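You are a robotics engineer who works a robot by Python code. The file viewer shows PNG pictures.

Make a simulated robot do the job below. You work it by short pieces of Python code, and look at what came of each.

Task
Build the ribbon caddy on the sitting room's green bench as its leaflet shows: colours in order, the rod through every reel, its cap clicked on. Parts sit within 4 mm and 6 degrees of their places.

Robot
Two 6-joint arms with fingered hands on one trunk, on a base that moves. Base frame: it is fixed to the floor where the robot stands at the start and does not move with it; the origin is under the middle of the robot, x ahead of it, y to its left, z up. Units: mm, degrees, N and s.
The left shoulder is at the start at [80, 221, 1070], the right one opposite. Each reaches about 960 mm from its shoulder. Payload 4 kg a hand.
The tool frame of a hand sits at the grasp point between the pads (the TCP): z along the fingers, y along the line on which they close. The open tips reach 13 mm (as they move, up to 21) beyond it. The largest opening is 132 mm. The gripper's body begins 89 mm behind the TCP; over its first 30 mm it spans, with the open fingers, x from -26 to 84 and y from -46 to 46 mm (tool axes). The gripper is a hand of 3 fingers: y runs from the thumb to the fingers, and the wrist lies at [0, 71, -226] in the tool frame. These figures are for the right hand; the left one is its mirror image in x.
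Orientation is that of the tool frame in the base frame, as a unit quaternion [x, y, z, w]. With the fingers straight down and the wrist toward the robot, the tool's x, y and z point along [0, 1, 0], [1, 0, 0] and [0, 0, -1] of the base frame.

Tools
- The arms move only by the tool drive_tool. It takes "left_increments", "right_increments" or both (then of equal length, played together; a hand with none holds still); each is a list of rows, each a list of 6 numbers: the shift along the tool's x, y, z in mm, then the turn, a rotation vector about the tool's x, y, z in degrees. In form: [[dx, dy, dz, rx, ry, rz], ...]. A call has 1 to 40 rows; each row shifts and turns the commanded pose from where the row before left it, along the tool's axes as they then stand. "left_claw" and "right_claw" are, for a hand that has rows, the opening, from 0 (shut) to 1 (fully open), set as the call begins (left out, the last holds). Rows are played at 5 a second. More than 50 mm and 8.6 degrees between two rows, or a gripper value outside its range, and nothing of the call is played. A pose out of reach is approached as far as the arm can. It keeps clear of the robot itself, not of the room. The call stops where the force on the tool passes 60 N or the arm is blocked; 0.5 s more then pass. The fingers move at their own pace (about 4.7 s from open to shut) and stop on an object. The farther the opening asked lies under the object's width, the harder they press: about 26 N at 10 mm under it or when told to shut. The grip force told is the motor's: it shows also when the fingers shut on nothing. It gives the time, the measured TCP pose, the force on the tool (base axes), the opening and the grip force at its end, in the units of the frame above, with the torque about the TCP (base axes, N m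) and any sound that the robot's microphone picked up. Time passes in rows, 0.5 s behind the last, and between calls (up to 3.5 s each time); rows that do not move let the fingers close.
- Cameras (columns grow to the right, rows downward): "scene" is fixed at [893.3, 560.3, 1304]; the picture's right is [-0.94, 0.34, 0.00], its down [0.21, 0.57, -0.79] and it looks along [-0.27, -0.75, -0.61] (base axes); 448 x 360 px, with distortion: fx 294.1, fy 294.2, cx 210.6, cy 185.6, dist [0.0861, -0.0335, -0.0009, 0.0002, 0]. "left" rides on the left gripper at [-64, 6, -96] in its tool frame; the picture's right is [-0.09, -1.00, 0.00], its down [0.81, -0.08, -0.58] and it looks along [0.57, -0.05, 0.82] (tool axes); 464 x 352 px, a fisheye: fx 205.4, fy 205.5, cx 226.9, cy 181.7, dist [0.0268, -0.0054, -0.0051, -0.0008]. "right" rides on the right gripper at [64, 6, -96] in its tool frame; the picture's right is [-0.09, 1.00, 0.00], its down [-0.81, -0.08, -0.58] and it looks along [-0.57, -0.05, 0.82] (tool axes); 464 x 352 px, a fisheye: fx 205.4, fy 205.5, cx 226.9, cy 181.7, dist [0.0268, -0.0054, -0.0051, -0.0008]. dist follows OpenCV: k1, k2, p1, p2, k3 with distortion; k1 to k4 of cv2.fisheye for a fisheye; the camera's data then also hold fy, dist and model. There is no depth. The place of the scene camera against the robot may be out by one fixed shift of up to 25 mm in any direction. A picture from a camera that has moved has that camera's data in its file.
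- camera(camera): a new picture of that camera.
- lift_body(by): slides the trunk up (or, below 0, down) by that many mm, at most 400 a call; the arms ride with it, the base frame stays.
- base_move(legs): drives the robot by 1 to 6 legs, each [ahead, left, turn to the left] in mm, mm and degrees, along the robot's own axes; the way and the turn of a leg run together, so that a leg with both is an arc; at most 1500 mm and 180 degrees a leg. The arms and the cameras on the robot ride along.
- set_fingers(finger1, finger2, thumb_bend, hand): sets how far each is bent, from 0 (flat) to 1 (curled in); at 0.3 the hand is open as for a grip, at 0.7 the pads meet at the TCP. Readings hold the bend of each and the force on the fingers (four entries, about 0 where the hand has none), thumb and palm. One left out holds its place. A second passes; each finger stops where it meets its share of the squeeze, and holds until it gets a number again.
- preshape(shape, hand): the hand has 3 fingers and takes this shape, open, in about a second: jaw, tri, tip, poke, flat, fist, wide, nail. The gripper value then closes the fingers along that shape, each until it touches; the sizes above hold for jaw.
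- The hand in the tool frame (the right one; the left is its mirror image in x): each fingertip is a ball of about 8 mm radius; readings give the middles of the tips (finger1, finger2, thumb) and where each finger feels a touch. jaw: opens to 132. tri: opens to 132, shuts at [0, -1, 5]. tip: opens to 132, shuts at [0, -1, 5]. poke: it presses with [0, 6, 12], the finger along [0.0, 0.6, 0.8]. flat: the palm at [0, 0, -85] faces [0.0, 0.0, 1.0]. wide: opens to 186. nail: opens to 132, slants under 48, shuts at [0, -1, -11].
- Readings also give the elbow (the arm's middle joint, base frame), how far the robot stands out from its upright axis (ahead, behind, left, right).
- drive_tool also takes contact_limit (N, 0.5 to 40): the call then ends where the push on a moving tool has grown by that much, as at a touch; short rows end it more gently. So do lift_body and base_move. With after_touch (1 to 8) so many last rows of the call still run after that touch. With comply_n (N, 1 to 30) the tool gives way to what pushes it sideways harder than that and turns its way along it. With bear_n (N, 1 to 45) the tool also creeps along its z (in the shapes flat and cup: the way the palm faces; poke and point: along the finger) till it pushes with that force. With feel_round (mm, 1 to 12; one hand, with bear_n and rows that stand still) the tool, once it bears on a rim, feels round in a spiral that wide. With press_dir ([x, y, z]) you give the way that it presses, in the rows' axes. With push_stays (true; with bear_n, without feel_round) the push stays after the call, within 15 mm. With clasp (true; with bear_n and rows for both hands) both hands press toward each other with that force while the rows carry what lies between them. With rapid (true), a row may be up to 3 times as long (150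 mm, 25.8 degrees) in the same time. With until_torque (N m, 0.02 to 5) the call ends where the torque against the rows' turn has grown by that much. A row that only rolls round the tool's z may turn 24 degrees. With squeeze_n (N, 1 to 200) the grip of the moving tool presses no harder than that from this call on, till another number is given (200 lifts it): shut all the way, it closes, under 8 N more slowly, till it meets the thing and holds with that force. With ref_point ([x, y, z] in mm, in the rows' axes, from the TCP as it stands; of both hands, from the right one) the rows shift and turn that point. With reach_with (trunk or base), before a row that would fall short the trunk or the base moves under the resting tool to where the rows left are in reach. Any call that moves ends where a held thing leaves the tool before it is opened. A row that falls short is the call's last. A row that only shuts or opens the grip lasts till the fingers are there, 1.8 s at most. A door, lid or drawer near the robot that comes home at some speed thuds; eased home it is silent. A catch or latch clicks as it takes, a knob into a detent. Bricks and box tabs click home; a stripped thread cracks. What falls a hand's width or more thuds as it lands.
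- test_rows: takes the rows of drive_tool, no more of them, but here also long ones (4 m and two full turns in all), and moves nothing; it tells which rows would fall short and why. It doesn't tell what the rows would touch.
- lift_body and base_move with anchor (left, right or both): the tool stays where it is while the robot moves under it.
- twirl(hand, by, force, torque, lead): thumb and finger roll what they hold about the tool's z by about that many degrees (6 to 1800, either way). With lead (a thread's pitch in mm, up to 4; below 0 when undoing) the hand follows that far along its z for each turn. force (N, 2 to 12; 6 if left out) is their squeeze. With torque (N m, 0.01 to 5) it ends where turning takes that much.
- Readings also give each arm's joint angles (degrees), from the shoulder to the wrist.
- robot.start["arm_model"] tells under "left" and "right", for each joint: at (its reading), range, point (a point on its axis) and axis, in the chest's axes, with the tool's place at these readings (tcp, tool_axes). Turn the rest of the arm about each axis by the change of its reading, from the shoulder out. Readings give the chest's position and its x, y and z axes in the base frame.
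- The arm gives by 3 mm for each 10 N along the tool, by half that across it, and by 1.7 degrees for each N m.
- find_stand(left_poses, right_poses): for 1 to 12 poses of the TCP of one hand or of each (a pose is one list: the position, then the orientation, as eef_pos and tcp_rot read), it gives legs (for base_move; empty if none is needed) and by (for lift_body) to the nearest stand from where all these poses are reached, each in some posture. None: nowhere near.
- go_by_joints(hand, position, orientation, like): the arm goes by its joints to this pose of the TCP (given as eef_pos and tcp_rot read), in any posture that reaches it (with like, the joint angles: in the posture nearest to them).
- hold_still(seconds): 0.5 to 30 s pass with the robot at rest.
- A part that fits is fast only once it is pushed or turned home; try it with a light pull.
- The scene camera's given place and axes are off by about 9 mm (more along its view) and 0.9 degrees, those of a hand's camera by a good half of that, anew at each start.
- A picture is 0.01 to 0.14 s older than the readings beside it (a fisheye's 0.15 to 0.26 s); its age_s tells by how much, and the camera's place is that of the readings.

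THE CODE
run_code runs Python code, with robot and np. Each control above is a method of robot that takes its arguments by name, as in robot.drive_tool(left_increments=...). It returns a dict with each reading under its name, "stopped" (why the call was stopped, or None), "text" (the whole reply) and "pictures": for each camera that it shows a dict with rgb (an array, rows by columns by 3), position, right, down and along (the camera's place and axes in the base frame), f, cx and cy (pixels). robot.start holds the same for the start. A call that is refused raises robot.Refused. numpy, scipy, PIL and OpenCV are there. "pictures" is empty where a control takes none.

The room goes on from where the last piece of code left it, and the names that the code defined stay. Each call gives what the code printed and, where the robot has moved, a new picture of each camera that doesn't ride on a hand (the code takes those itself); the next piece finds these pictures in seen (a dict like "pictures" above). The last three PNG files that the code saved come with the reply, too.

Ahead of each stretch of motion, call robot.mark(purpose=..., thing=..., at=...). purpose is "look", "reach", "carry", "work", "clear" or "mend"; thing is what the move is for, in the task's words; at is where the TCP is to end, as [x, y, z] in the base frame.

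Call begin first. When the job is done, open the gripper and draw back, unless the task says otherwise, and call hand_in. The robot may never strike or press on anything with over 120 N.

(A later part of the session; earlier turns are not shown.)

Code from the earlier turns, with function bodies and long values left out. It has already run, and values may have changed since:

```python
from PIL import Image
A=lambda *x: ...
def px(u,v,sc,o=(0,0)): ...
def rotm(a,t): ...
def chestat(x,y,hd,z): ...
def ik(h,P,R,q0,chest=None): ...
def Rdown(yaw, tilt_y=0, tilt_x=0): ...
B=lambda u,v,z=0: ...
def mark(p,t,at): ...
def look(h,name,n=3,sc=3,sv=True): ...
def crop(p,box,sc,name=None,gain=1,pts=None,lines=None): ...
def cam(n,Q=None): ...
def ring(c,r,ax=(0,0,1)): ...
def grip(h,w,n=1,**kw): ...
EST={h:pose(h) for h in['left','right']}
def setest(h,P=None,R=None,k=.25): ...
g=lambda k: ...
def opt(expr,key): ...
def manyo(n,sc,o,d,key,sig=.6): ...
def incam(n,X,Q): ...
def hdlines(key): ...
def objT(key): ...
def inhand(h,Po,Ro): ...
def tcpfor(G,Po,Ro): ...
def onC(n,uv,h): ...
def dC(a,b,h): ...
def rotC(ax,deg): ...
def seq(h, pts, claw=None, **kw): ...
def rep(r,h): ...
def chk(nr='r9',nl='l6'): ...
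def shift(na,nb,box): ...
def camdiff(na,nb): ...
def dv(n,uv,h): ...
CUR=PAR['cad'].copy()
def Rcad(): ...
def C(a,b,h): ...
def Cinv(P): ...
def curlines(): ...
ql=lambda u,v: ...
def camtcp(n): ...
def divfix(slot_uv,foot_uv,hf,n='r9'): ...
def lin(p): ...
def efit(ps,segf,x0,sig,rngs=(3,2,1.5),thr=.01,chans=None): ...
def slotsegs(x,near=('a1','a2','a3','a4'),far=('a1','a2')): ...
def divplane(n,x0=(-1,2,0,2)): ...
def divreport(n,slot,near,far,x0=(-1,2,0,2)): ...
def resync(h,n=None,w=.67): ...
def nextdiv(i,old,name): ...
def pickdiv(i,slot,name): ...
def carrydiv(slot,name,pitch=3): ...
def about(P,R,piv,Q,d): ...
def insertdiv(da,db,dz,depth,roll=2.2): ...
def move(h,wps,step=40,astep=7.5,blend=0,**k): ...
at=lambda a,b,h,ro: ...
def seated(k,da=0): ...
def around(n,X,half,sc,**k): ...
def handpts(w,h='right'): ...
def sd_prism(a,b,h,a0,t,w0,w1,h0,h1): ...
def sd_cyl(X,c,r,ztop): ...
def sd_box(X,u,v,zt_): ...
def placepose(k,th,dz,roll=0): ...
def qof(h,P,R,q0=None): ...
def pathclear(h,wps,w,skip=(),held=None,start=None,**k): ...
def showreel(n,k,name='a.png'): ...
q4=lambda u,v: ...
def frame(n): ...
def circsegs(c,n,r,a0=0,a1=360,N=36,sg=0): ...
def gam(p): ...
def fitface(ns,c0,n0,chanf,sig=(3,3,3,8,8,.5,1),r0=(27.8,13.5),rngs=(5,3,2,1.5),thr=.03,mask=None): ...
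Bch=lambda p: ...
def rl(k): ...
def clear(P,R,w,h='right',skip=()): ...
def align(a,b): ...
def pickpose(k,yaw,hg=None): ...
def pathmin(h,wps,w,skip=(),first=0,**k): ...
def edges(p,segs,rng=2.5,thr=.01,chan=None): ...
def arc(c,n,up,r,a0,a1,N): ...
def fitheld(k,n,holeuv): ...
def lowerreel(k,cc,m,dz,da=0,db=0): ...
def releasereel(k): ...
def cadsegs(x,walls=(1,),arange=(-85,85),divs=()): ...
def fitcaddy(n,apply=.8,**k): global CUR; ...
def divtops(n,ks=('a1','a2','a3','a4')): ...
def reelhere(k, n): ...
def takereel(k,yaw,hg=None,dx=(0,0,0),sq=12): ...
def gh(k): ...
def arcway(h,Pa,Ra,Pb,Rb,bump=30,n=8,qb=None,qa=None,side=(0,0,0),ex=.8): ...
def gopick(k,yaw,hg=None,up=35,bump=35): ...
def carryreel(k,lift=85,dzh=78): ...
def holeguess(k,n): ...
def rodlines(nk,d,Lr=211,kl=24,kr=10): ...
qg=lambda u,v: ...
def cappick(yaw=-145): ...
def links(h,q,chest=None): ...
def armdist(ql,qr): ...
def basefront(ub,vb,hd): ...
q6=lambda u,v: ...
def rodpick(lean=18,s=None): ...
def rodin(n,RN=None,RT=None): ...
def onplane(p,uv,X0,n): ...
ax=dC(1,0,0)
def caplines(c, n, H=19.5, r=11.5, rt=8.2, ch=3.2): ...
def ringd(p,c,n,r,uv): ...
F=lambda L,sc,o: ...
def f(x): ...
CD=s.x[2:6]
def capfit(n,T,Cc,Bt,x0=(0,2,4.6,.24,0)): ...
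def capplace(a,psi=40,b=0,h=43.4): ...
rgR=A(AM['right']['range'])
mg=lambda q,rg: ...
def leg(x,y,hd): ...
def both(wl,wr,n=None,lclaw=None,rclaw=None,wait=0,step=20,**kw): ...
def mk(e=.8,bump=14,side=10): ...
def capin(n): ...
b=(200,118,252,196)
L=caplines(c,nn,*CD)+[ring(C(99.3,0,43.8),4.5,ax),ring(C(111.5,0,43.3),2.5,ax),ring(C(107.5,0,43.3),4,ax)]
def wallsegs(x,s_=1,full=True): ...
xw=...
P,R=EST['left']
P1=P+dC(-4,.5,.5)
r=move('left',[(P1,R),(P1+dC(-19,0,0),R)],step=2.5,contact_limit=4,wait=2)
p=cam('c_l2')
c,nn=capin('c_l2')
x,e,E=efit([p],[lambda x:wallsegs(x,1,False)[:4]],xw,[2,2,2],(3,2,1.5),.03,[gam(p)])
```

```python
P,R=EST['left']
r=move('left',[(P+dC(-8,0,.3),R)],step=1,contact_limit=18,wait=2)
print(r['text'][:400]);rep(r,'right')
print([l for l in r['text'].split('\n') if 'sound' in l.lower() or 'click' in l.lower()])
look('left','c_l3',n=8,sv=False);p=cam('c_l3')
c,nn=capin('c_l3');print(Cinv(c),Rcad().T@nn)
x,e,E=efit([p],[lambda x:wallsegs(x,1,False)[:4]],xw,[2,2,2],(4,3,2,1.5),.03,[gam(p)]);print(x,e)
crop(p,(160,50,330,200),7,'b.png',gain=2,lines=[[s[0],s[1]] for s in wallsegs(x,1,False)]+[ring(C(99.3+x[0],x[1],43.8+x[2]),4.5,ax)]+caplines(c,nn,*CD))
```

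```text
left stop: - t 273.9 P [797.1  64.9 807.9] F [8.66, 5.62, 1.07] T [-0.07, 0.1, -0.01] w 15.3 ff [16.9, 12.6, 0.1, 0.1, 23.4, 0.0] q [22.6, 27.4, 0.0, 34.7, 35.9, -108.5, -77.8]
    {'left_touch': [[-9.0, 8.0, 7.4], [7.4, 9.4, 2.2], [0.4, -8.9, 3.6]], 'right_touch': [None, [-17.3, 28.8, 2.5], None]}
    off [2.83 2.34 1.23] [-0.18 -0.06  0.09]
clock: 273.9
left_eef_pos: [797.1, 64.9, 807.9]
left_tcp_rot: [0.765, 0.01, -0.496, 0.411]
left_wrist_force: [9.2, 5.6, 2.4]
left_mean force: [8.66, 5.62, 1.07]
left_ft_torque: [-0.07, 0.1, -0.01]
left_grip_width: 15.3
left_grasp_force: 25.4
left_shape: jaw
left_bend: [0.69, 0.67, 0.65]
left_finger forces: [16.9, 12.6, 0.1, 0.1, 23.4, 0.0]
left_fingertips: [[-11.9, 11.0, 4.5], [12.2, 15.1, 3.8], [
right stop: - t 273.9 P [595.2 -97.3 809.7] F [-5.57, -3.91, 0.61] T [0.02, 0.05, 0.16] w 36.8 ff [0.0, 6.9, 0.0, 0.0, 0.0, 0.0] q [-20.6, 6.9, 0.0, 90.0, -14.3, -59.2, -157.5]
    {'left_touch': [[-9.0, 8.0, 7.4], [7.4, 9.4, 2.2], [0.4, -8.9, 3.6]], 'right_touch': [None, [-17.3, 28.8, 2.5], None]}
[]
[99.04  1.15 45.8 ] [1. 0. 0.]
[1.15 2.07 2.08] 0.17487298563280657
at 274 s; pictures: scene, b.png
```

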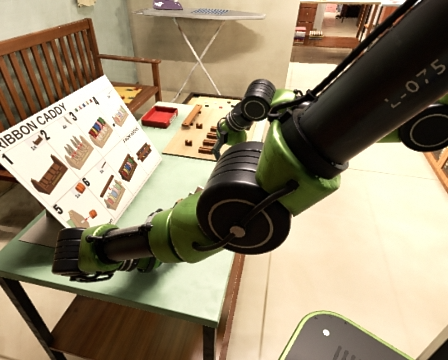

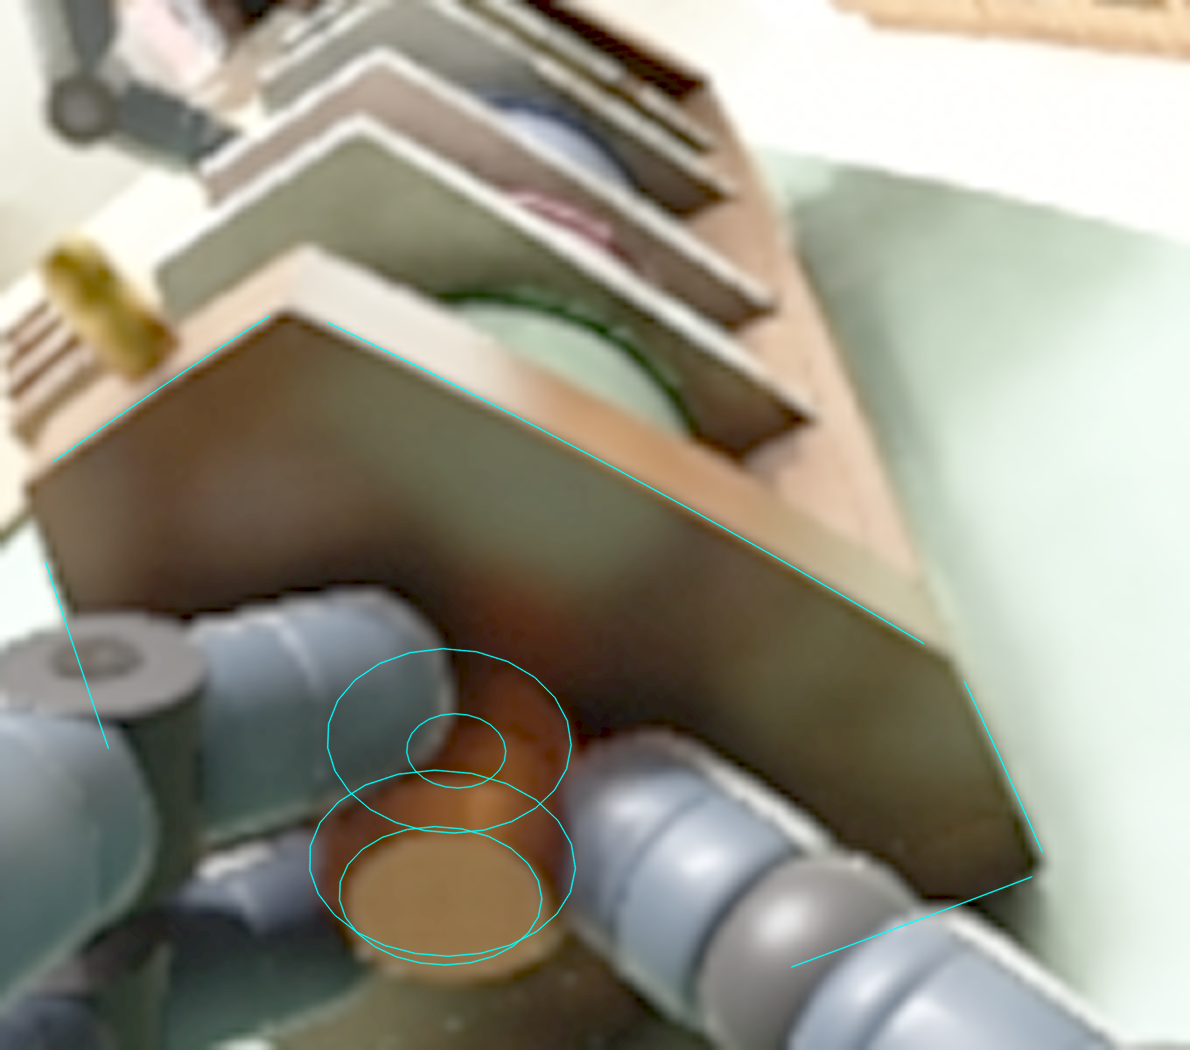

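```python
print(r['text'])
look('left','c_l3',n=16,sv=False);p=cam('c_l3');b=(196,126,266,200)
Image.fromarray(np.hstack([crop(cam(n),b,11,gain=2.6) for n in('c_l2','c_l3')])).save('a.png')
look('right','c_r2',n=8,sv=False)
Image.fromarray(np.hstack([crop(cam(n),(200,150,340,320),5,gain=2.2) for n in('c_r','c_r2')])).save('b.png')
```

```text
clock: 273.9
left_eef_pos: [797.1, 64.9, 807.9]
left_tcp_rot: [0.765, 0.01, -0.496, 0.411]
left_wrist_force: [9.2, 5.6, 2.4]
left_mean force: [8.66, 5.62, 1.07]
left_ft_torque: [-0.07, 0.1, -0.01]
left_grip_width: 15.3
left_grasp_force: 25.4
left_shape: jaw
left_bend: [0.69, 0.67, 0.65]
left_finger forces: [16.9, 12.6, 0.1, 0.1, 23.4, 0.0]
left_fingertips: [[-11.9, 11.0, 4.5], [12.2, 15.1, 3.8], [-0.3, -15.2, 3.1]]
left_touch: [[-9.0, 8.0, 7.4], [7.4, 9.4, 2.2], [0.4, -8.9, 3.6]]
left_joint angles: [22.6, 27.4, 0.0, 34.7, 35.9, -108.5, -77.8]
left_elbow: [768.2, 334.3, 1084.3]
right_eef_pos: [595.2, -97.3, 809.7]
right_tcp_rot: [-0.276, 0.961, 0.002, 0.0]
right_wrist_force: [-5.4, -5.2, 0.8]
right_mean force: [-5.57, -3.91, 0.61]
right_ft_torque: [0.02, 0.05, 0.16]
right_grip_width: 36.8
right_grasp_force: 0.0
right_shape: jaw
right_bend: [0.59, 0.59, 0.58]
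right_finger forces: [0.0, 6.9, 0.0, 0.0, 0.0, 0.0]
right_fingertips: [[11.7, 25.8, 5.1], [-12.4, 26.5, 6.1], [0.4, -27.2, 4.2]]
right_touch: [-, [-17.3, 28.8, 2.5], -]
right_joint angles: [-20.6, 6.9, 0.0, 90.0, -14.3, -59.2, -157.5]
right_elbow: [286.4, 178.1, 1035.0]
left joints allow a turn about the tool's z of: [110.0, -10.0]
trunk travel left (down, up): [-653.0, 187.0]
robot x, y, heading: [369.6, 409.0, -59.2]
stands out: [621.0, 290.0, 470.0, 311.0]
chest position: [374.3, 409.8, 1400.4]
chest axes: [[0.5105, -0.8599, -0.0023], [0.8599, 0.5105, -0.0012], [0.0022, -0.0014, 1.0]]
at 274 s; pictures: a.png, b.png
```

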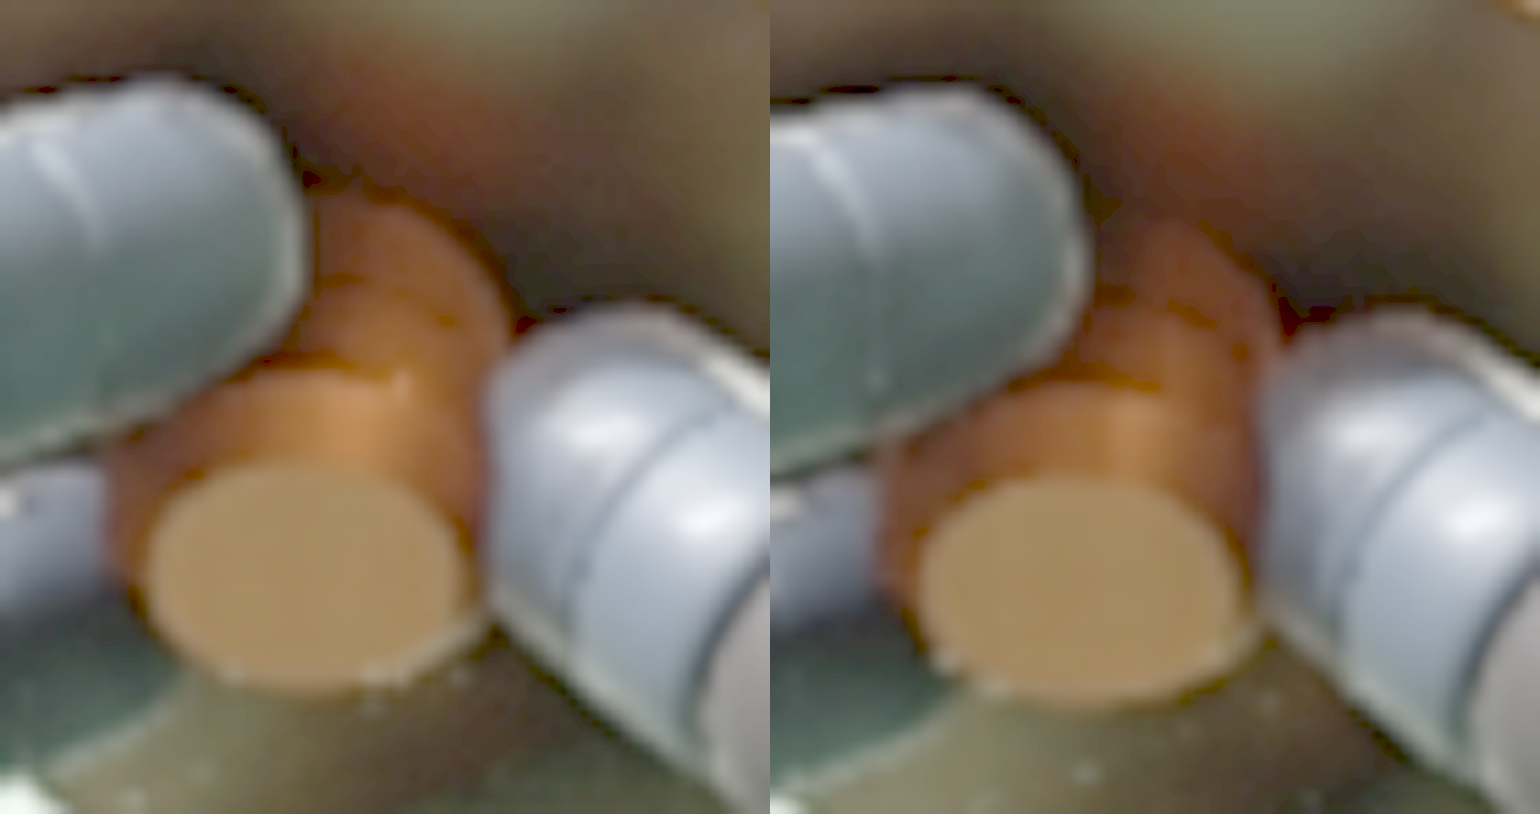

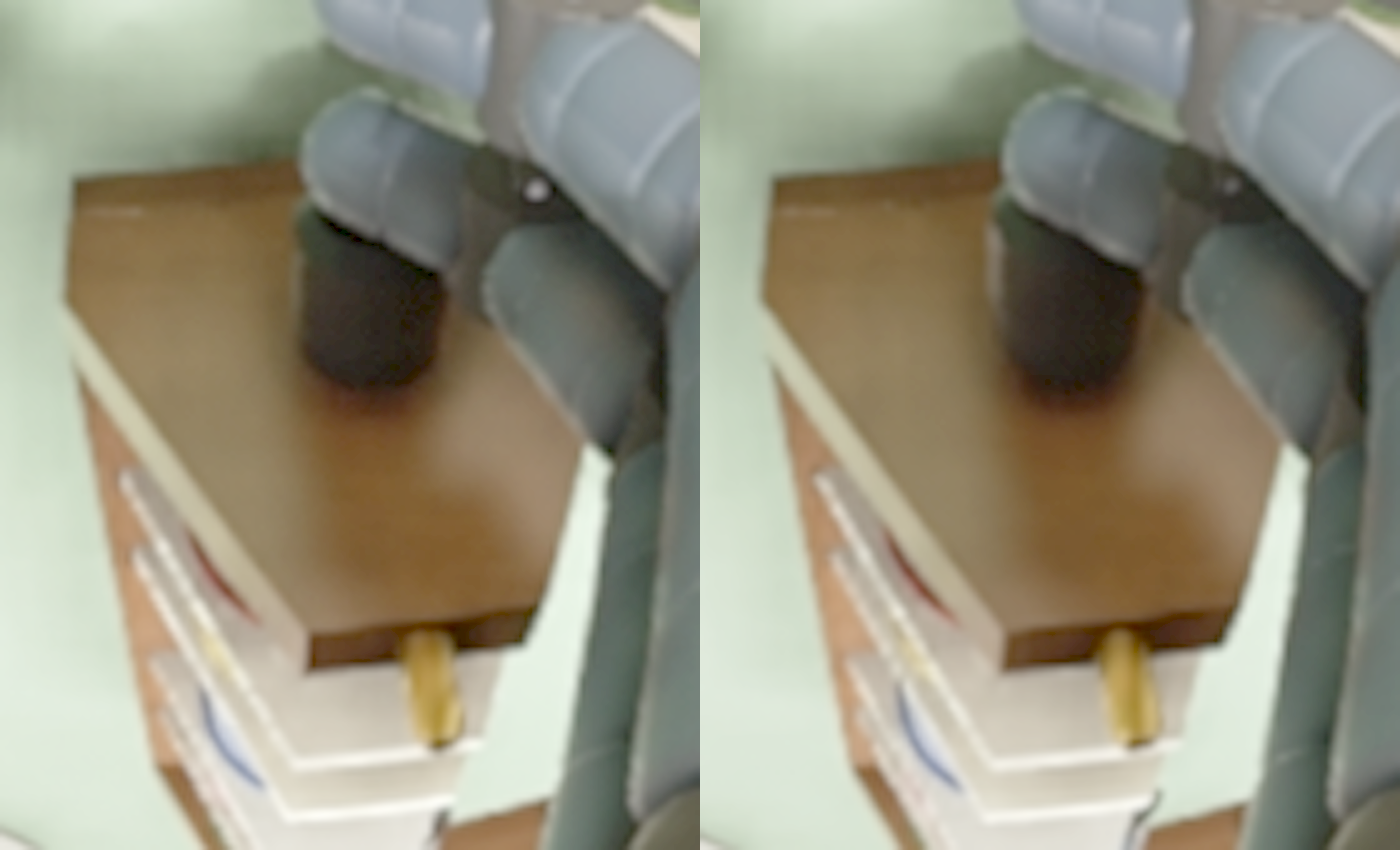

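```python
P,R=EST['left']
r=move('left',[(P+dC(-8,0,-.5),R)],step=1.3,contact_limit=15,wait=2)
rep(r,'right')
print([l for l in r['text'].split('\n') if not l.startswith(('left_','right_'))])
look('left','c_l4',n=12,sv=False);p=cam('c_l4')
c,nn=capin('c_l4');print(Cinv(c),Rcad().T@nn)
x,e,E=efit([p],[lambda x:wallsegs(x,1,False)[:4]],x,[2,2,2],(4,3,2,1.5),.03,[gam(p)]);print(x,e)
Image.fromarray(np.hstack([crop(cam(n),(170,90,290,210),6,gain=2.6) for n in('c_l3','c_l4')])).save('a.png')
```

```text
left stop: - t 276.0 P [793.7  61.2 806. ] F [15.18, 9.84, -0.65] T [-0.09, 0.1, 0.08] w 17.3 ff [19.1, 14.2, 0.1, 0.0, 26.3, 0.1] q [22.0, 26.6, 0.0, 36.2, 36.5, -108.6, -76.7]
    {'left_touch': [[-9.0, 7.6, 8.2], [7.4, 11.1, 3.1], [1.3, -9.3, 2.5]], 'right_touch': [None, [-17.3, 28.7, 1.8], None], 'heard': 'snap'}
    off [ 5.54  2.24 -0.48] [ 0.1  -0.12  0.12]
right stop: - t 276.0 P [592.3 -99.2 808.2] F [-11.87, -7.95, 1.0] T [0.0, 0.0, 0.44] w 38.3 ff [0.1, 15.1, 0.0, 0.0, 0.0, 0.0] q [-20.4, 6.8, 0.0, 90.0, -14.0, -59.1, -158.2]
    {'left_touch': [[-9.0, 7.6, 8.2], [7.4, 11.1, 3.1], [1.3, -9.3, 2.5]], 'right_touch': [None, [-17.3, 28.7, 1.8], None], 'heard': 'snap'}
['clock: 276.0', "left joints allow a turn about the tool's z of: [110.0, -10.0]", 'trunk travel left (down, up): [-653.0, 187.0]', 'robot x, y, heading: [369.6, 409.0, -59.2]', 'stands out: [621.0, 290.0, 465.0, 311.0]', 'chest position: [374.4, 409.4, 1400.3]', 'chest axes: [[0.5104, -0.86, -0.0026], [0.86, 0.5104, -0.0011], [0.0023, -0.0017, 1.0]]', 'heard: snap']
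[94.83  0.52 46.99] [1. 0. 0.]
[-2.94  1.31  3.85] 0.21571432293849593
at 276 s; pictures: scene, a.png
```

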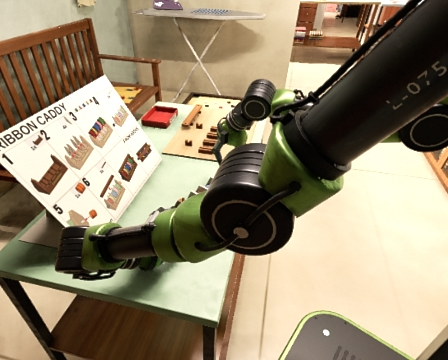

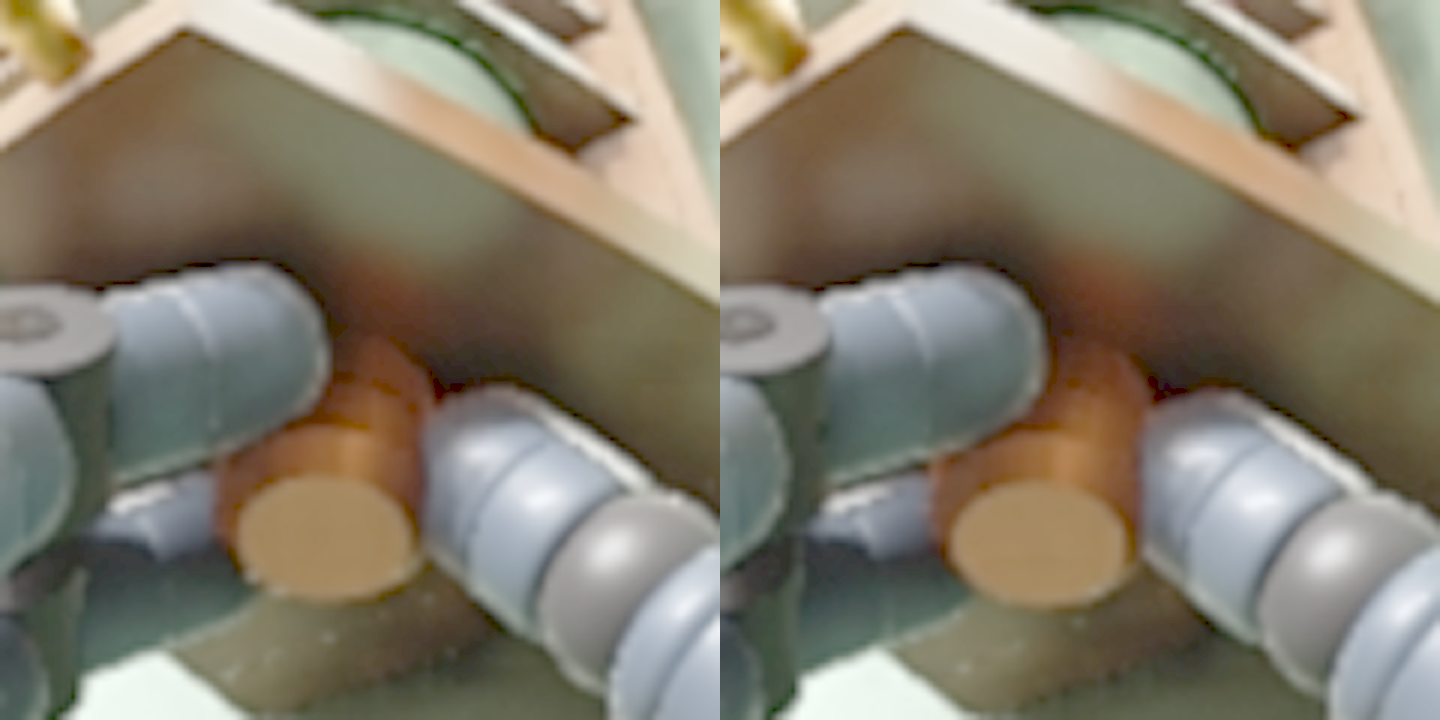

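```python
P,R=EST['left']
r=move('left',[(P+dC(15,0,0),R)],step=2.5,wait=3)
rep(r,'right')
look('left','c_l5',n=8,sv=False);p=cam('c_l5')
c,nn=capin('c_l5');print(Cinv(c),Rcad().T@A(r['left_mean force']))
x,e,E=efit([p],[lambda x:wallsegs(x,1,False)[:4]],[4,1,2.5],[3,2,2],(4,3,2,1.5),.03,[gam(p)]);print(x,e)
Image.fromarray(np.hstack([crop(cam(n),(170,80,290,210),6,gain=2.6) for n in('c_l4','c_l5')])).save('a.png')
look('right','c_r3',n=8,sv=False)
Image.fromarray(np.hstack([crop(cam(n),(200,150,340,320),5,gain=2.2) for n in('c_r','c_r3')])).save('b.png')
```

```text
left stop: - t 277.8 P [798.2  64.5 804.2] F [-0.01, 0.1, 0.29] T [-0.01, 0.04, 0.02] w 15.3 ff [10.0, 8.4, 0.1, 0.0, 14.2, 0.1] q [22.8, 28.1, 0.0, 32.9, 35.8, -107.9, -78.5]
    {'left_touch': [[-8.5, 7.9, 6.5], [8.1, 12.6, 4.1], [0.8, -7.5, 3.1]], 'right_touch': [None, [-17.6, 28.1, 2.2], None]}
    off [-8.28 -4.56 -1.8 ] [-0.08  0.19  0.1 ]
right stop: - t 277.8 P [594.7 -96.3 808.9] F [-2.89, -1.64, 0.79] T [0.0, 0.03, 0.1] w 37.2 ff [0.0, 3.5, 0.0, 0.0, 0.1, 0.0] q [-20.7, 6.9, 0.0, 89.9, -14.4, -59.2, -157.2]
    {'left_touch': [[-8.5, 7.9, 6.5], [8.1, 12.6, 4.1], [0.8, -7.5, 3.1]], 'right_touch': [None, [-17.6, 28.1, 2.2], None]}
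[100.69  -0.14  45.3 ] [0.04 0.09 0.29]
[-0.1   0.33  3.4 ] 0.19243896640736763
at 278 s; pictures: scene, a.png, b.png
```

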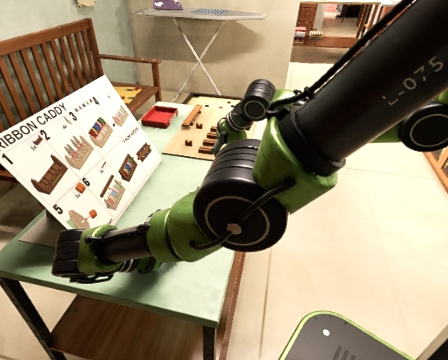

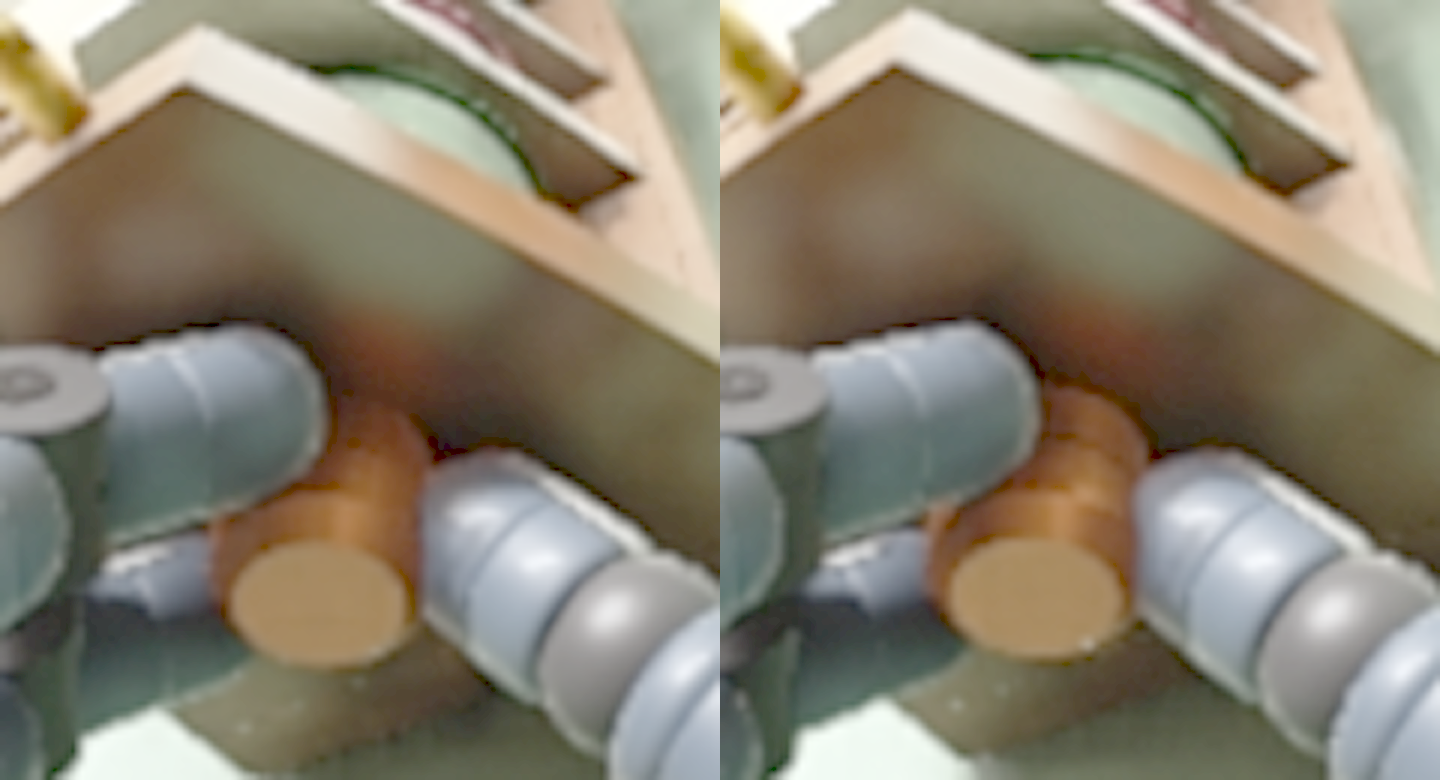

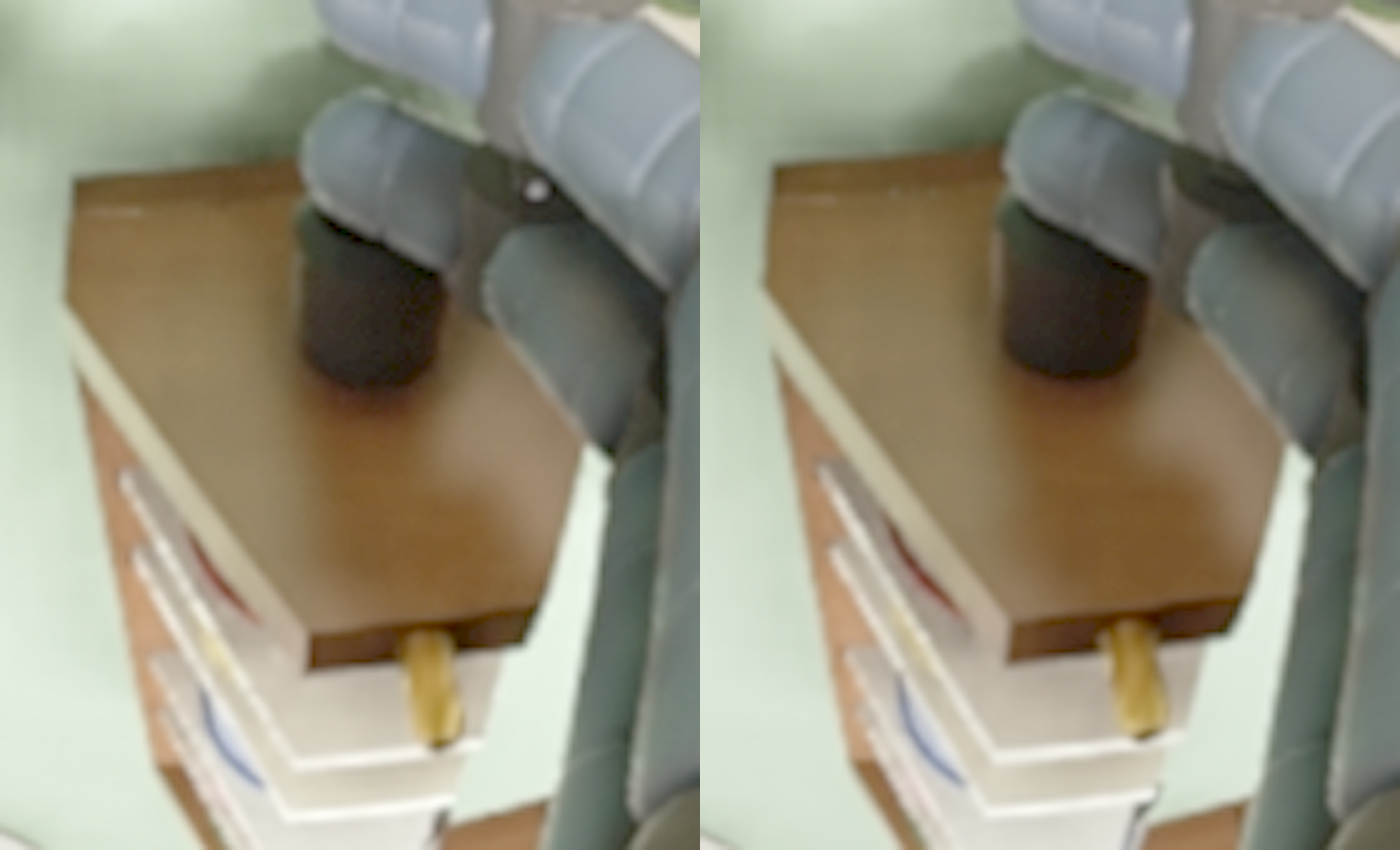

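```python
setest('left');P,R=EST['left']
r=move('left',[(P+dC(5,0,0),R)],step=2.5,wait=3)
rep(r,'right')
look('left','c_l6',n=8,sv=False);p=cam('c_l6')
c,nn=capin('c_l6');print(Cinv(c),Rcad().T@A(r['left_mean force']))
x,e,E=efit([p],[lambda x:wallsegs(x,1,False)[:4]],[3,1,2.5],[3,2,2],(4,3,2,1.5),.03,[gam(p)]);print(x,e)
Image.fromarray(np.hstack([crop(cam(n),(170,80,290,210),6,gain=2.6) for n in('c_l5','c_l6')])).save('a.png')
```

```text
left stop: - t 278.9 P [802.6  66.1 804.5] F [-2.92, -1.73, -0.08] T [-0.07, 0.06, 0.02] w 15.2 ff [12.8, 11.3, 0.1, 0.0, 20.1, 0.0] q [23.2, 28.9, 0.0, 31.6, 35.3, -107.7, -79.2]
    {'left_touch': [[-6.4, 9.5, 7.1], [8.2, 10.5, 3.3], [1.1, -8.8, 2.9]]}
    off [ 0.14 -1.02  0.3 ] [-0.11  0.1  -0.13]
right stop: - t 278.9 P [595.9 -96.5 809.1] F [0.06, 0.08, 0.03] T [-0.01, -0.03, 0.0] w 37.2 ff [0.0, 0.1, 0.0, 0.0, 0.1, 0.1] q [-20.9, 7.0, 0.0, 89.9, -14.6, -59.2, -156.8]
    {'left_touch': [[-6.4, 9.5, 7.1], [8.2, 10.5, 3.3], [1.1, -8.8, 2.9]]}
[105.99  -0.23  45.16] [-3.39  0.06 -0.08]
[4.83 0.97 2.2 ] 0.14756383976143167
at 279 s; pictures: scene, a.png
```

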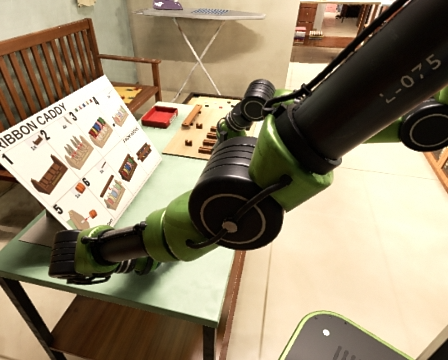

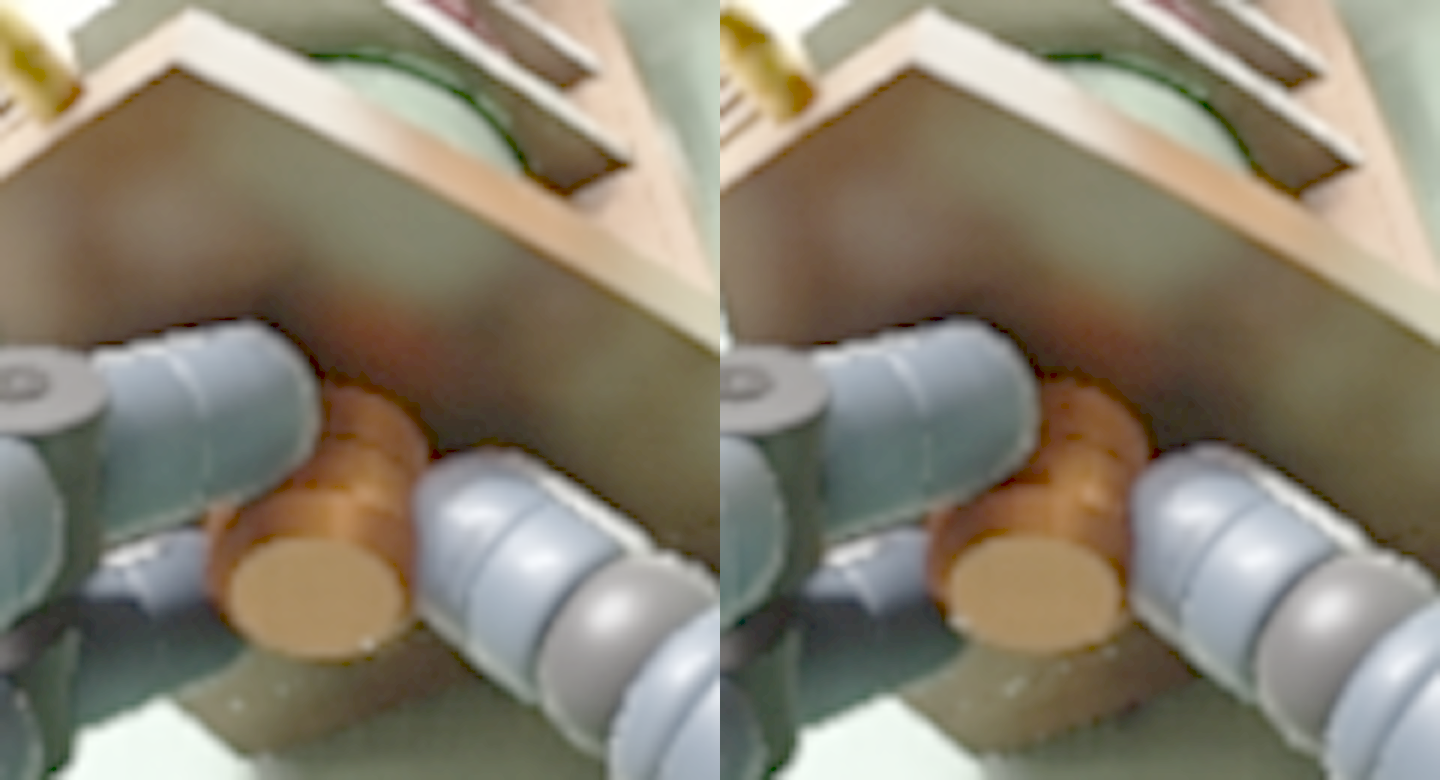

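```python
CUR=CUR+np.r_[dC(3.5,.5,0)[:2],0];Ri=Rdown(CUR[2]+90)
H1=A(620,-474.3,790);H2=A(514.7,-629.2,790)
def barlines(c,Rb,L=205,W=27,T=11,S=186.6):
    f=lambda a,b,h:c+Rb@A(a,b,h)
    top=[f(L/2,W/2,0),f(L/2,-W/2,0),f(-L/2,-W/2,0),f(-L/2,W/2,0),f(L/2,W/2,0)]
    return [top,[p-Rb[:,2]*T for p in top],ring(f(S/2,0,0),3,Rb[:,2]),ring(f(-S/2,0,0),3,Rb[:,2])]
hyaw=np.degrees(np.arctan2(*(H1-H2)[[1,0]]));HC=(H1+H2)/2;Rz_=lambda d:rotm(A(0,0,1),np.radians(d));print(hyaw)
im=[crop(cam('g_rod0'),(250,215,320,325),8,lines=barlines(HC,Rz_(hyaw))),crop(cam('k_rod'),(235,195,305,305),8,lines=barlines(HC,Rz_(hyaw))),crop(cam('r_a'),(110,0,180,110),8,lines=barlines(HC,Rz_(hyaw)))]
Image.fromarray(np.hstack(im)).save('a.png')
Rh=Rdown(hyaw+90);Ph=HC+Rh[:,0]*18+A(0,0,-1)
for u in(300,360,420,480):
  for hd in(-35,-47,-59):
    X=B(u,-415,0);ch=chestat(X[0],X[1],hd,1400)
    o=[ik('right',Ph+A(0,0,z),Rh,[10,30,0,60,0,-90,-160],ch) for z in(0,40)]+[ik('right',C(-18,0,h),Ri,[-40,10,0,90,-35,-80,-110],ch) for h in(96,125)]
    print(u,hd,basefront(u,-415,hd),[(q.round().astype(int).tolist(),round(e)) for q,e in o])
```

```text
55.79239249252385
300 -35 -101 [([20, 55, 0, 2, -23, -11, -172], 107), ([20, 58, 0, 2, -22, -16, -172], 111), ([-36, 10, 0, 94, -34, -82, -123], 0), ([-36, 10, 0, 98, -33, -86, -125], 0)]
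300 -47 -72 [([6, 56, 0, 2, -22, -11, -172], 110), ([6, 59, 0, 2, -21, -15, -172], 108), ([-45, 17, 0, 85, -33, -79, -123], 0), ([-45, 17, 0, 89, -33, -83, -126], 0)]
300 -59 -54 [([-7, 57, 0, 2, -21, -10, -172], 126), ([-7, 60, 0, 2, -20, -13, -172], 119), ([-55, 24, 0, 74, -33, -75, -124], 0), ([-55, 24, 0, 79, -32, -78, -126], 0)]
360 -35 -101 [([16, 55, 0, 2, -20, -14, -172], 89), ([16, 58, 0, 2, -19, -19, -172], 96), ([-42, 15, 0, 87, -36, -84, -117], 0), ([-42, 16, 0, 91, -36, -88, -120], 0)]
360 -47 -72 [([2, 56, 0, 2, -19, -13, -172], 88), ([2, 59, 0, 2, -18, -17, -172], 88), ([-51, 22, 0, 76, -35, -80, -117], 0), ([-51, 23, 0, 81, -35, -84, -120], 0)]
360 -59 -54 [([-10, 57, 0, 2, -18, -12, -172], 104), ([-11, 60, 0, 2, -17, -16, -172], 97), ([-60, 29, 0, 65, -35, -75, -117], 0), ([-60, 29, 0, 70, -34, -79, -120], 0)]
420 -35 -101 [([12, 55, 0, 2, -17, -16, -172], 73), ([12, 58, 0, 2, -16, -21, -172], 83), ([-47, 22, 0, 77, -37, -84, -111], 0), ([-47, 22, 0, 81, -37, -88, -114], 0)]
420 -47 -72 [([-1, 56, 0, 2, -16, -15, -172], 68), ([-2, 59, 0, 2, -15, -19, -172], 70), ([-56, 29, 0, 65, -37, -79, -111], 0), ([-56, 29, 0, 70, -37, -83, -114], 0)]
420 -59 -54 [([-14, 57, 0, 2, -15, -13, -172], 84), ([-14, 60, 0, 2, -15, -17, -172], 76), ([-65, 37, 0, 52, -37, -73, -110], 0), ([-65, 36, 0, 58, -36, -77, -113], 0)]
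480 -35 -101 [([8, 55, 0, 2, -14, -18, -172], 59), ([6, 34, 0, 50, -11, -44, -172], 77), ([-51, 30, 0, 65, -38, -84, -105], 0), ([-51, 30, 0, 70, -38, -87, -108], 0)]
480 -47 -72 [([-5, 56, 0, 2, -13, -16, -172], 49), ([-6, 59, 0, 2, -13, -21, -172], 52), ([-60, 38, 0, 50, -39, -77, -103], 0), ([-60, 37, 0, 56, -38, -81, -107], 0)]
480 -59 -54 [([-18, 57, 0, 2, -13, -15, -172], 65), ([-18, 60, 0, 2, -12, -19, -172], 57), ([-69, 49, 0, 30, -40, -68, -100], 0), ([-69, 46, 0, 40, -38, -74, -105], 0)]
at 279 s; pictures: a.png
```

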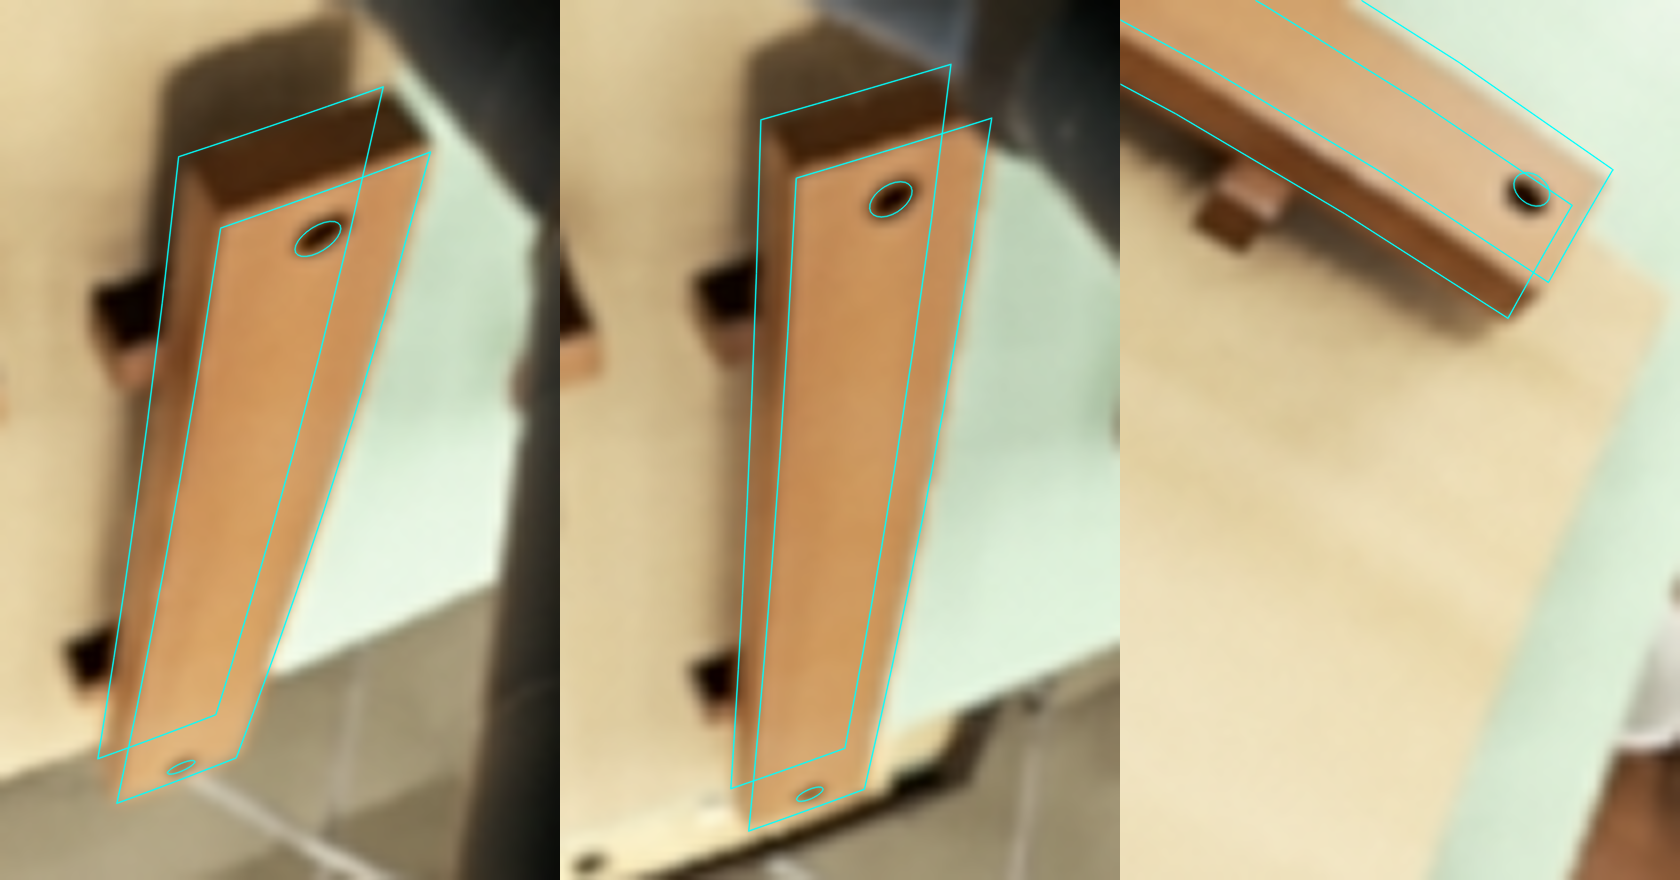

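```python
def hpick(flip,lean=0,off=18):
    R=Rdown(hyaw+(90 if flip else -90),0,lean);return HC+R[:,0]*off+A(0,0,-5)-R@A(0,0,4),R
def hplace(flip,lean=0,off=18,h=0):
    R=Rdown(CUR[2]+(-90 if flip else 90),0,lean);return C(0,0,92+h)+R[:,0]*off-R@A(0,0,4),R
out=[]
for u in(320,380,440):
  for hd in(-35,-50,-62):
   for z in(1400,1340):
    X=B(u,-405,0);ch=chestat(X[0],X[1],hd,z)
    for f1,f2,lean in((1,1,0),(1,1,10),(0,0,-16),(0,0,-25)):
      P,R=hpick(f1,lean)
      o=[ik('right',P+A(0,0,dz),R,[10,30,0,60,0,-80,160 if f1 else -20],ch) for dz in(0,35)]+[ik('right',*hplace(f2,lean,h=h),[-40,10,0,90,-35 if not f2 else 0,-80,60 if f2 else -110],ch) for h in(-3,30)]
      m=min(min(mg(q,rgR),q[3]-12)-e for q,e in o)
      out.append((round(m,1),u,hd,z,f1,f2,lean,[q.round().astype(int).tolist() for q,e in o]))
for o in sorted(out,reverse=True)[:14]: print(o)
```

```text
(np.float64(17.0), 440, -35, 1400, 0, 0, -25, [[13, 44, 0, 29, -3, -88, -13], [13, 40, 0, 43, -4, -98, -13], [-39, 30, 0, 65, -13, -88, -118], [-39, 30, 0, 70, -13, -93, -119]])
(np.float64(9.4), 380, -35, 1340, 0, 0, -25, [[18, 43, 0, 41, -5, -99, -19], [18, 42, 0, 49, -5, -106, -19], [-34, 25, 0, 83, -13, -100, -126], [-34, 27, 0, 86, -13, -104, -127]])
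(np.float64(9.4), 320, -35, 1340, 0, 0, -25, [[23, 53, 0, 22, -6, -89, -23], [23, 48, 0, 37, -6, -100, -24], [-28, 21, 0, 90, -12, -101, -132], [-28, 22, 0, 93, -12, -106, -133]])
(np.float64(5.9), 440, -35, 1340, 0, 0, -25, [[13, 39, 0, 49, -4, -103, -14], [13, 38, 0, 56, -4, -109, -14], [-39, 31, 0, 74, -13, -97, -120], [-39, 32, 0, 77, -13, -102, -121]])
(np.float64(5.4), 440, -35, 1400, 1, 1, 10, [[18, 28, 0, 54, 25, -36, 147], [18, 26, 0, 62, 22, -42, 151], [-34, 53, 0, 20, 41, -101, 55], [-34, 47, 0, 37, 43, -110, 63]])
(np.float64(5.3), 440, -35, 1400, 1, 1, 0, [[17, 36, 0, 43, 17, -41, 153], [17, 33, 0, 53, 15, -49, 156], [-37, 42, 0, 43, 35, -104, 64], [-37, 40, 0, 51, 37, -110, 68]])
(np.float64(4.4), 440, -35, 1340, 0, 0, -16, [[12, 51, 0, 27, -5, -101, -13], [12, 47, 0, 40, -5, -111, -13], [-42, 28, 0, 78, -22, -96, -119], [-42, 29, 0, 82, -22, -100, -120]])
(np.float64(2.6), 440, -50, 1340, 1, 1, 0, [[-1, 48, 0, 31, 15, -41, 157], [-1, 45, 0, 42, 13, -49, 160], [-50, 62, 0, 15, 34, -98, 57], [-50, 56, 0, 33, 35, -108, 64]])
(np.float64(-5.0), 380, -50, 1340, 1, 1, 10, [[5, 43, 0, 38, 28, -36, 142], [5, 41, 0, 48, 24, -43, 148], [-43, 58, 0, 19, 39, -109, 54], [-43, 56, 0, 29, 41, -115, 59]])
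(np.float64(-5.6), 380, -35, 1400, 0, 0, -25, [[18, 53, 0, 12, -5, -79, -17], [18, 46, 0, 32, -5, -92, -18], [-34, 24, 0, 74, -12, -90, -124], [-34, 24, 0, 79, -13, -95, -125]])
(np.float64(-6.9), 380, -35, 1340, 0, 0, -16, [[17, 58, 0, 12, -7, -93, -17], [17, 54, 0, 27, -7, -104, -18], [-37, 22, 0, 88, -21, -97, -124], [-37, 24, 0, 91, -21, -102, -126]])
(np.float64(-8.4), 380, -35, 1400, 1, 1, 0, [[22, 43, 0, 29, 24, -37, 142], [22, 39, 0, 43, 20, -46, 148], [-33, 34, 0, 57, 35, -112, 63], [-33, 34, 0, 62, 36, -115, 67]])
(np.float64(-10.3), 440, -50, 1340, 0, 0, -25, [[-5, 58, 0, 12, -3, -84, -10], [-5, 57, 0, 21, -3, -92, -11], [-51, 42, 0, 55, -13, -89, -121], [-51, 42, 0, 60, -13, -94, -122]])
(np.float64(-12.1), 440, -35, 1340, 1, 1, 0, [[17, 33, 0, 58, 14, -53, 158], [17, 32, 0, 64, 13, -59, 159], [-37, 40, 0, 56, 38, -113, 71], [-38, 41, 0, 58, 39, -115, 74]])
at 279 s; pictures: none, as the robot has not moved
```

```python
out=[]
for u in(400,440,480):
  for v in(-375,-410):
   for hd in(-20,-28,-36):
    for z in(1400,):
     X=B(u,v,0);ch=chestat(X[0],X[1],hd,z)
     if basefront(u,v,hd)>-42: continue
     for f1,f2,lean in((1,1,0),(0,0,0)):
      P,R=hpick(f1,lean)
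      o=[ik('right',P+A(0,0,dz),R,[10,30,0,60,0,-80,160 if f1 else -20],ch) for dz in(0,35)]+[ik('right',*hplace(f2,lean,h=h),[-40,10,0,90,-35 if not f2 else 0,-80,60 if f2 else -110],ch) for h in(-3,30)]
      m=min(min(mg(q,rgR),q[3]-12)-e for q,e in o)
      out.append((round(m,1),u,v,hd,z,f1,f2,[q.round().astype(int).tolist() for q,e in o]))
for o in sorted(out,reverse=True)[:10]: print(o)
```

```text
(np.float64(8.8), 480, -375, -36, 1400, 1, 1, [[13, 27, 0, 58, 13, -46, 160], [13, 26, 0, 65, 12, -53, 162], [-43, 43, 0, 41, 37, -101, 67], [-43, 42, 0, 49, 38, -106, 71]])
(np.float64(7.5), 480, -410, -28, 1400, 1, 1, [[22, 28, 0, 55, 14, -46, 158], [22, 27, 0, 63, 12, -52, 160], [-34, 42, 0, 43, 36, -102, 66], [-34, 41, 0, 51, 37, -108, 71]])
(np.float64(6.4), 440, -410, -36, 1400, 1, 1, [[15, 38, 0, 39, 17, -39, 153], [15, 35, 0, 49, 15, -47, 156], [-38, 44, 0, 39, 35, -103, 62], [-38, 42, 0, 47, 36, -109, 66]])
(np.float64(5.3), 480, -375, -28, 1400, 1, 1, [[23, 22, 0, 66, 14, -50, 158], [23, 21, 0, 72, 13, -56, 160], [-36, 35, 0, 55, 38, -105, 71], [-36, 35, 0, 61, 39, -110, 75]])
(np.float64(3.7), 480, -410, -20, 1400, 1, 1, [[32, 24, 0, 62, 15, -49, 156], [32, 23, 0, 69, 14, -55, 158], [-26, 34, 0, 57, 37, -107, 71], [-26, 34, 0, 63, 39, -111, 74]])
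(np.float64(3.6), 440, -375, -36, 1400, 1, 1, [[17, 29, 0, 54, 16, -46, 154], [17, 28, 0, 62, 15, -52, 156], [-40, 36, 0, 53, 37, -107, 68], [-40, 36, 0, 59, 38, -111, 71]])
(np.float64(2.4), 440, -410, -28, 1400, 1, 1, [[26, 31, 0, 50, 18, -45, 152], [26, 30, 0, 59, 16, -52, 155], [-31, 36, 0, 54, 36, -108, 67], [-31, 35, 0, 60, 38, -113, 71]])
(np.float64(1.2), 400, -410, -36, 1400, 1, 1, [[19, 43, 0, 29, 23, -37, 145], [19, 39, 0, 43, 19, -46, 150], [-35, 38, 0, 50, 35, -109, 63], [-35, 37, 0, 57, 36, -114, 66]])
(np.float64(0.9), 440, -375, -28, 1400, 1, 1, [[27, 24, 0, 62, 17, -49, 152], [27, 23, 0, 69, 16, -56, 155], [-33, 30, 0, 64, 38, -110, 71], [-33, 30, 0, 69, 39, -114, 75]])
(np.float64(-1.5), 480, -410, -36, 1400, 1, 1, [[12, 35, 0, 44, 13, -41, 160], [12, 33, 0, 54, 12, -48, 162], [-41, 58, 0, 12, 35, -90, 57], [-41, 50, 0, 33, 36, -101, 65]])
at 279 s; pictures: none, as the robot has not moved
```

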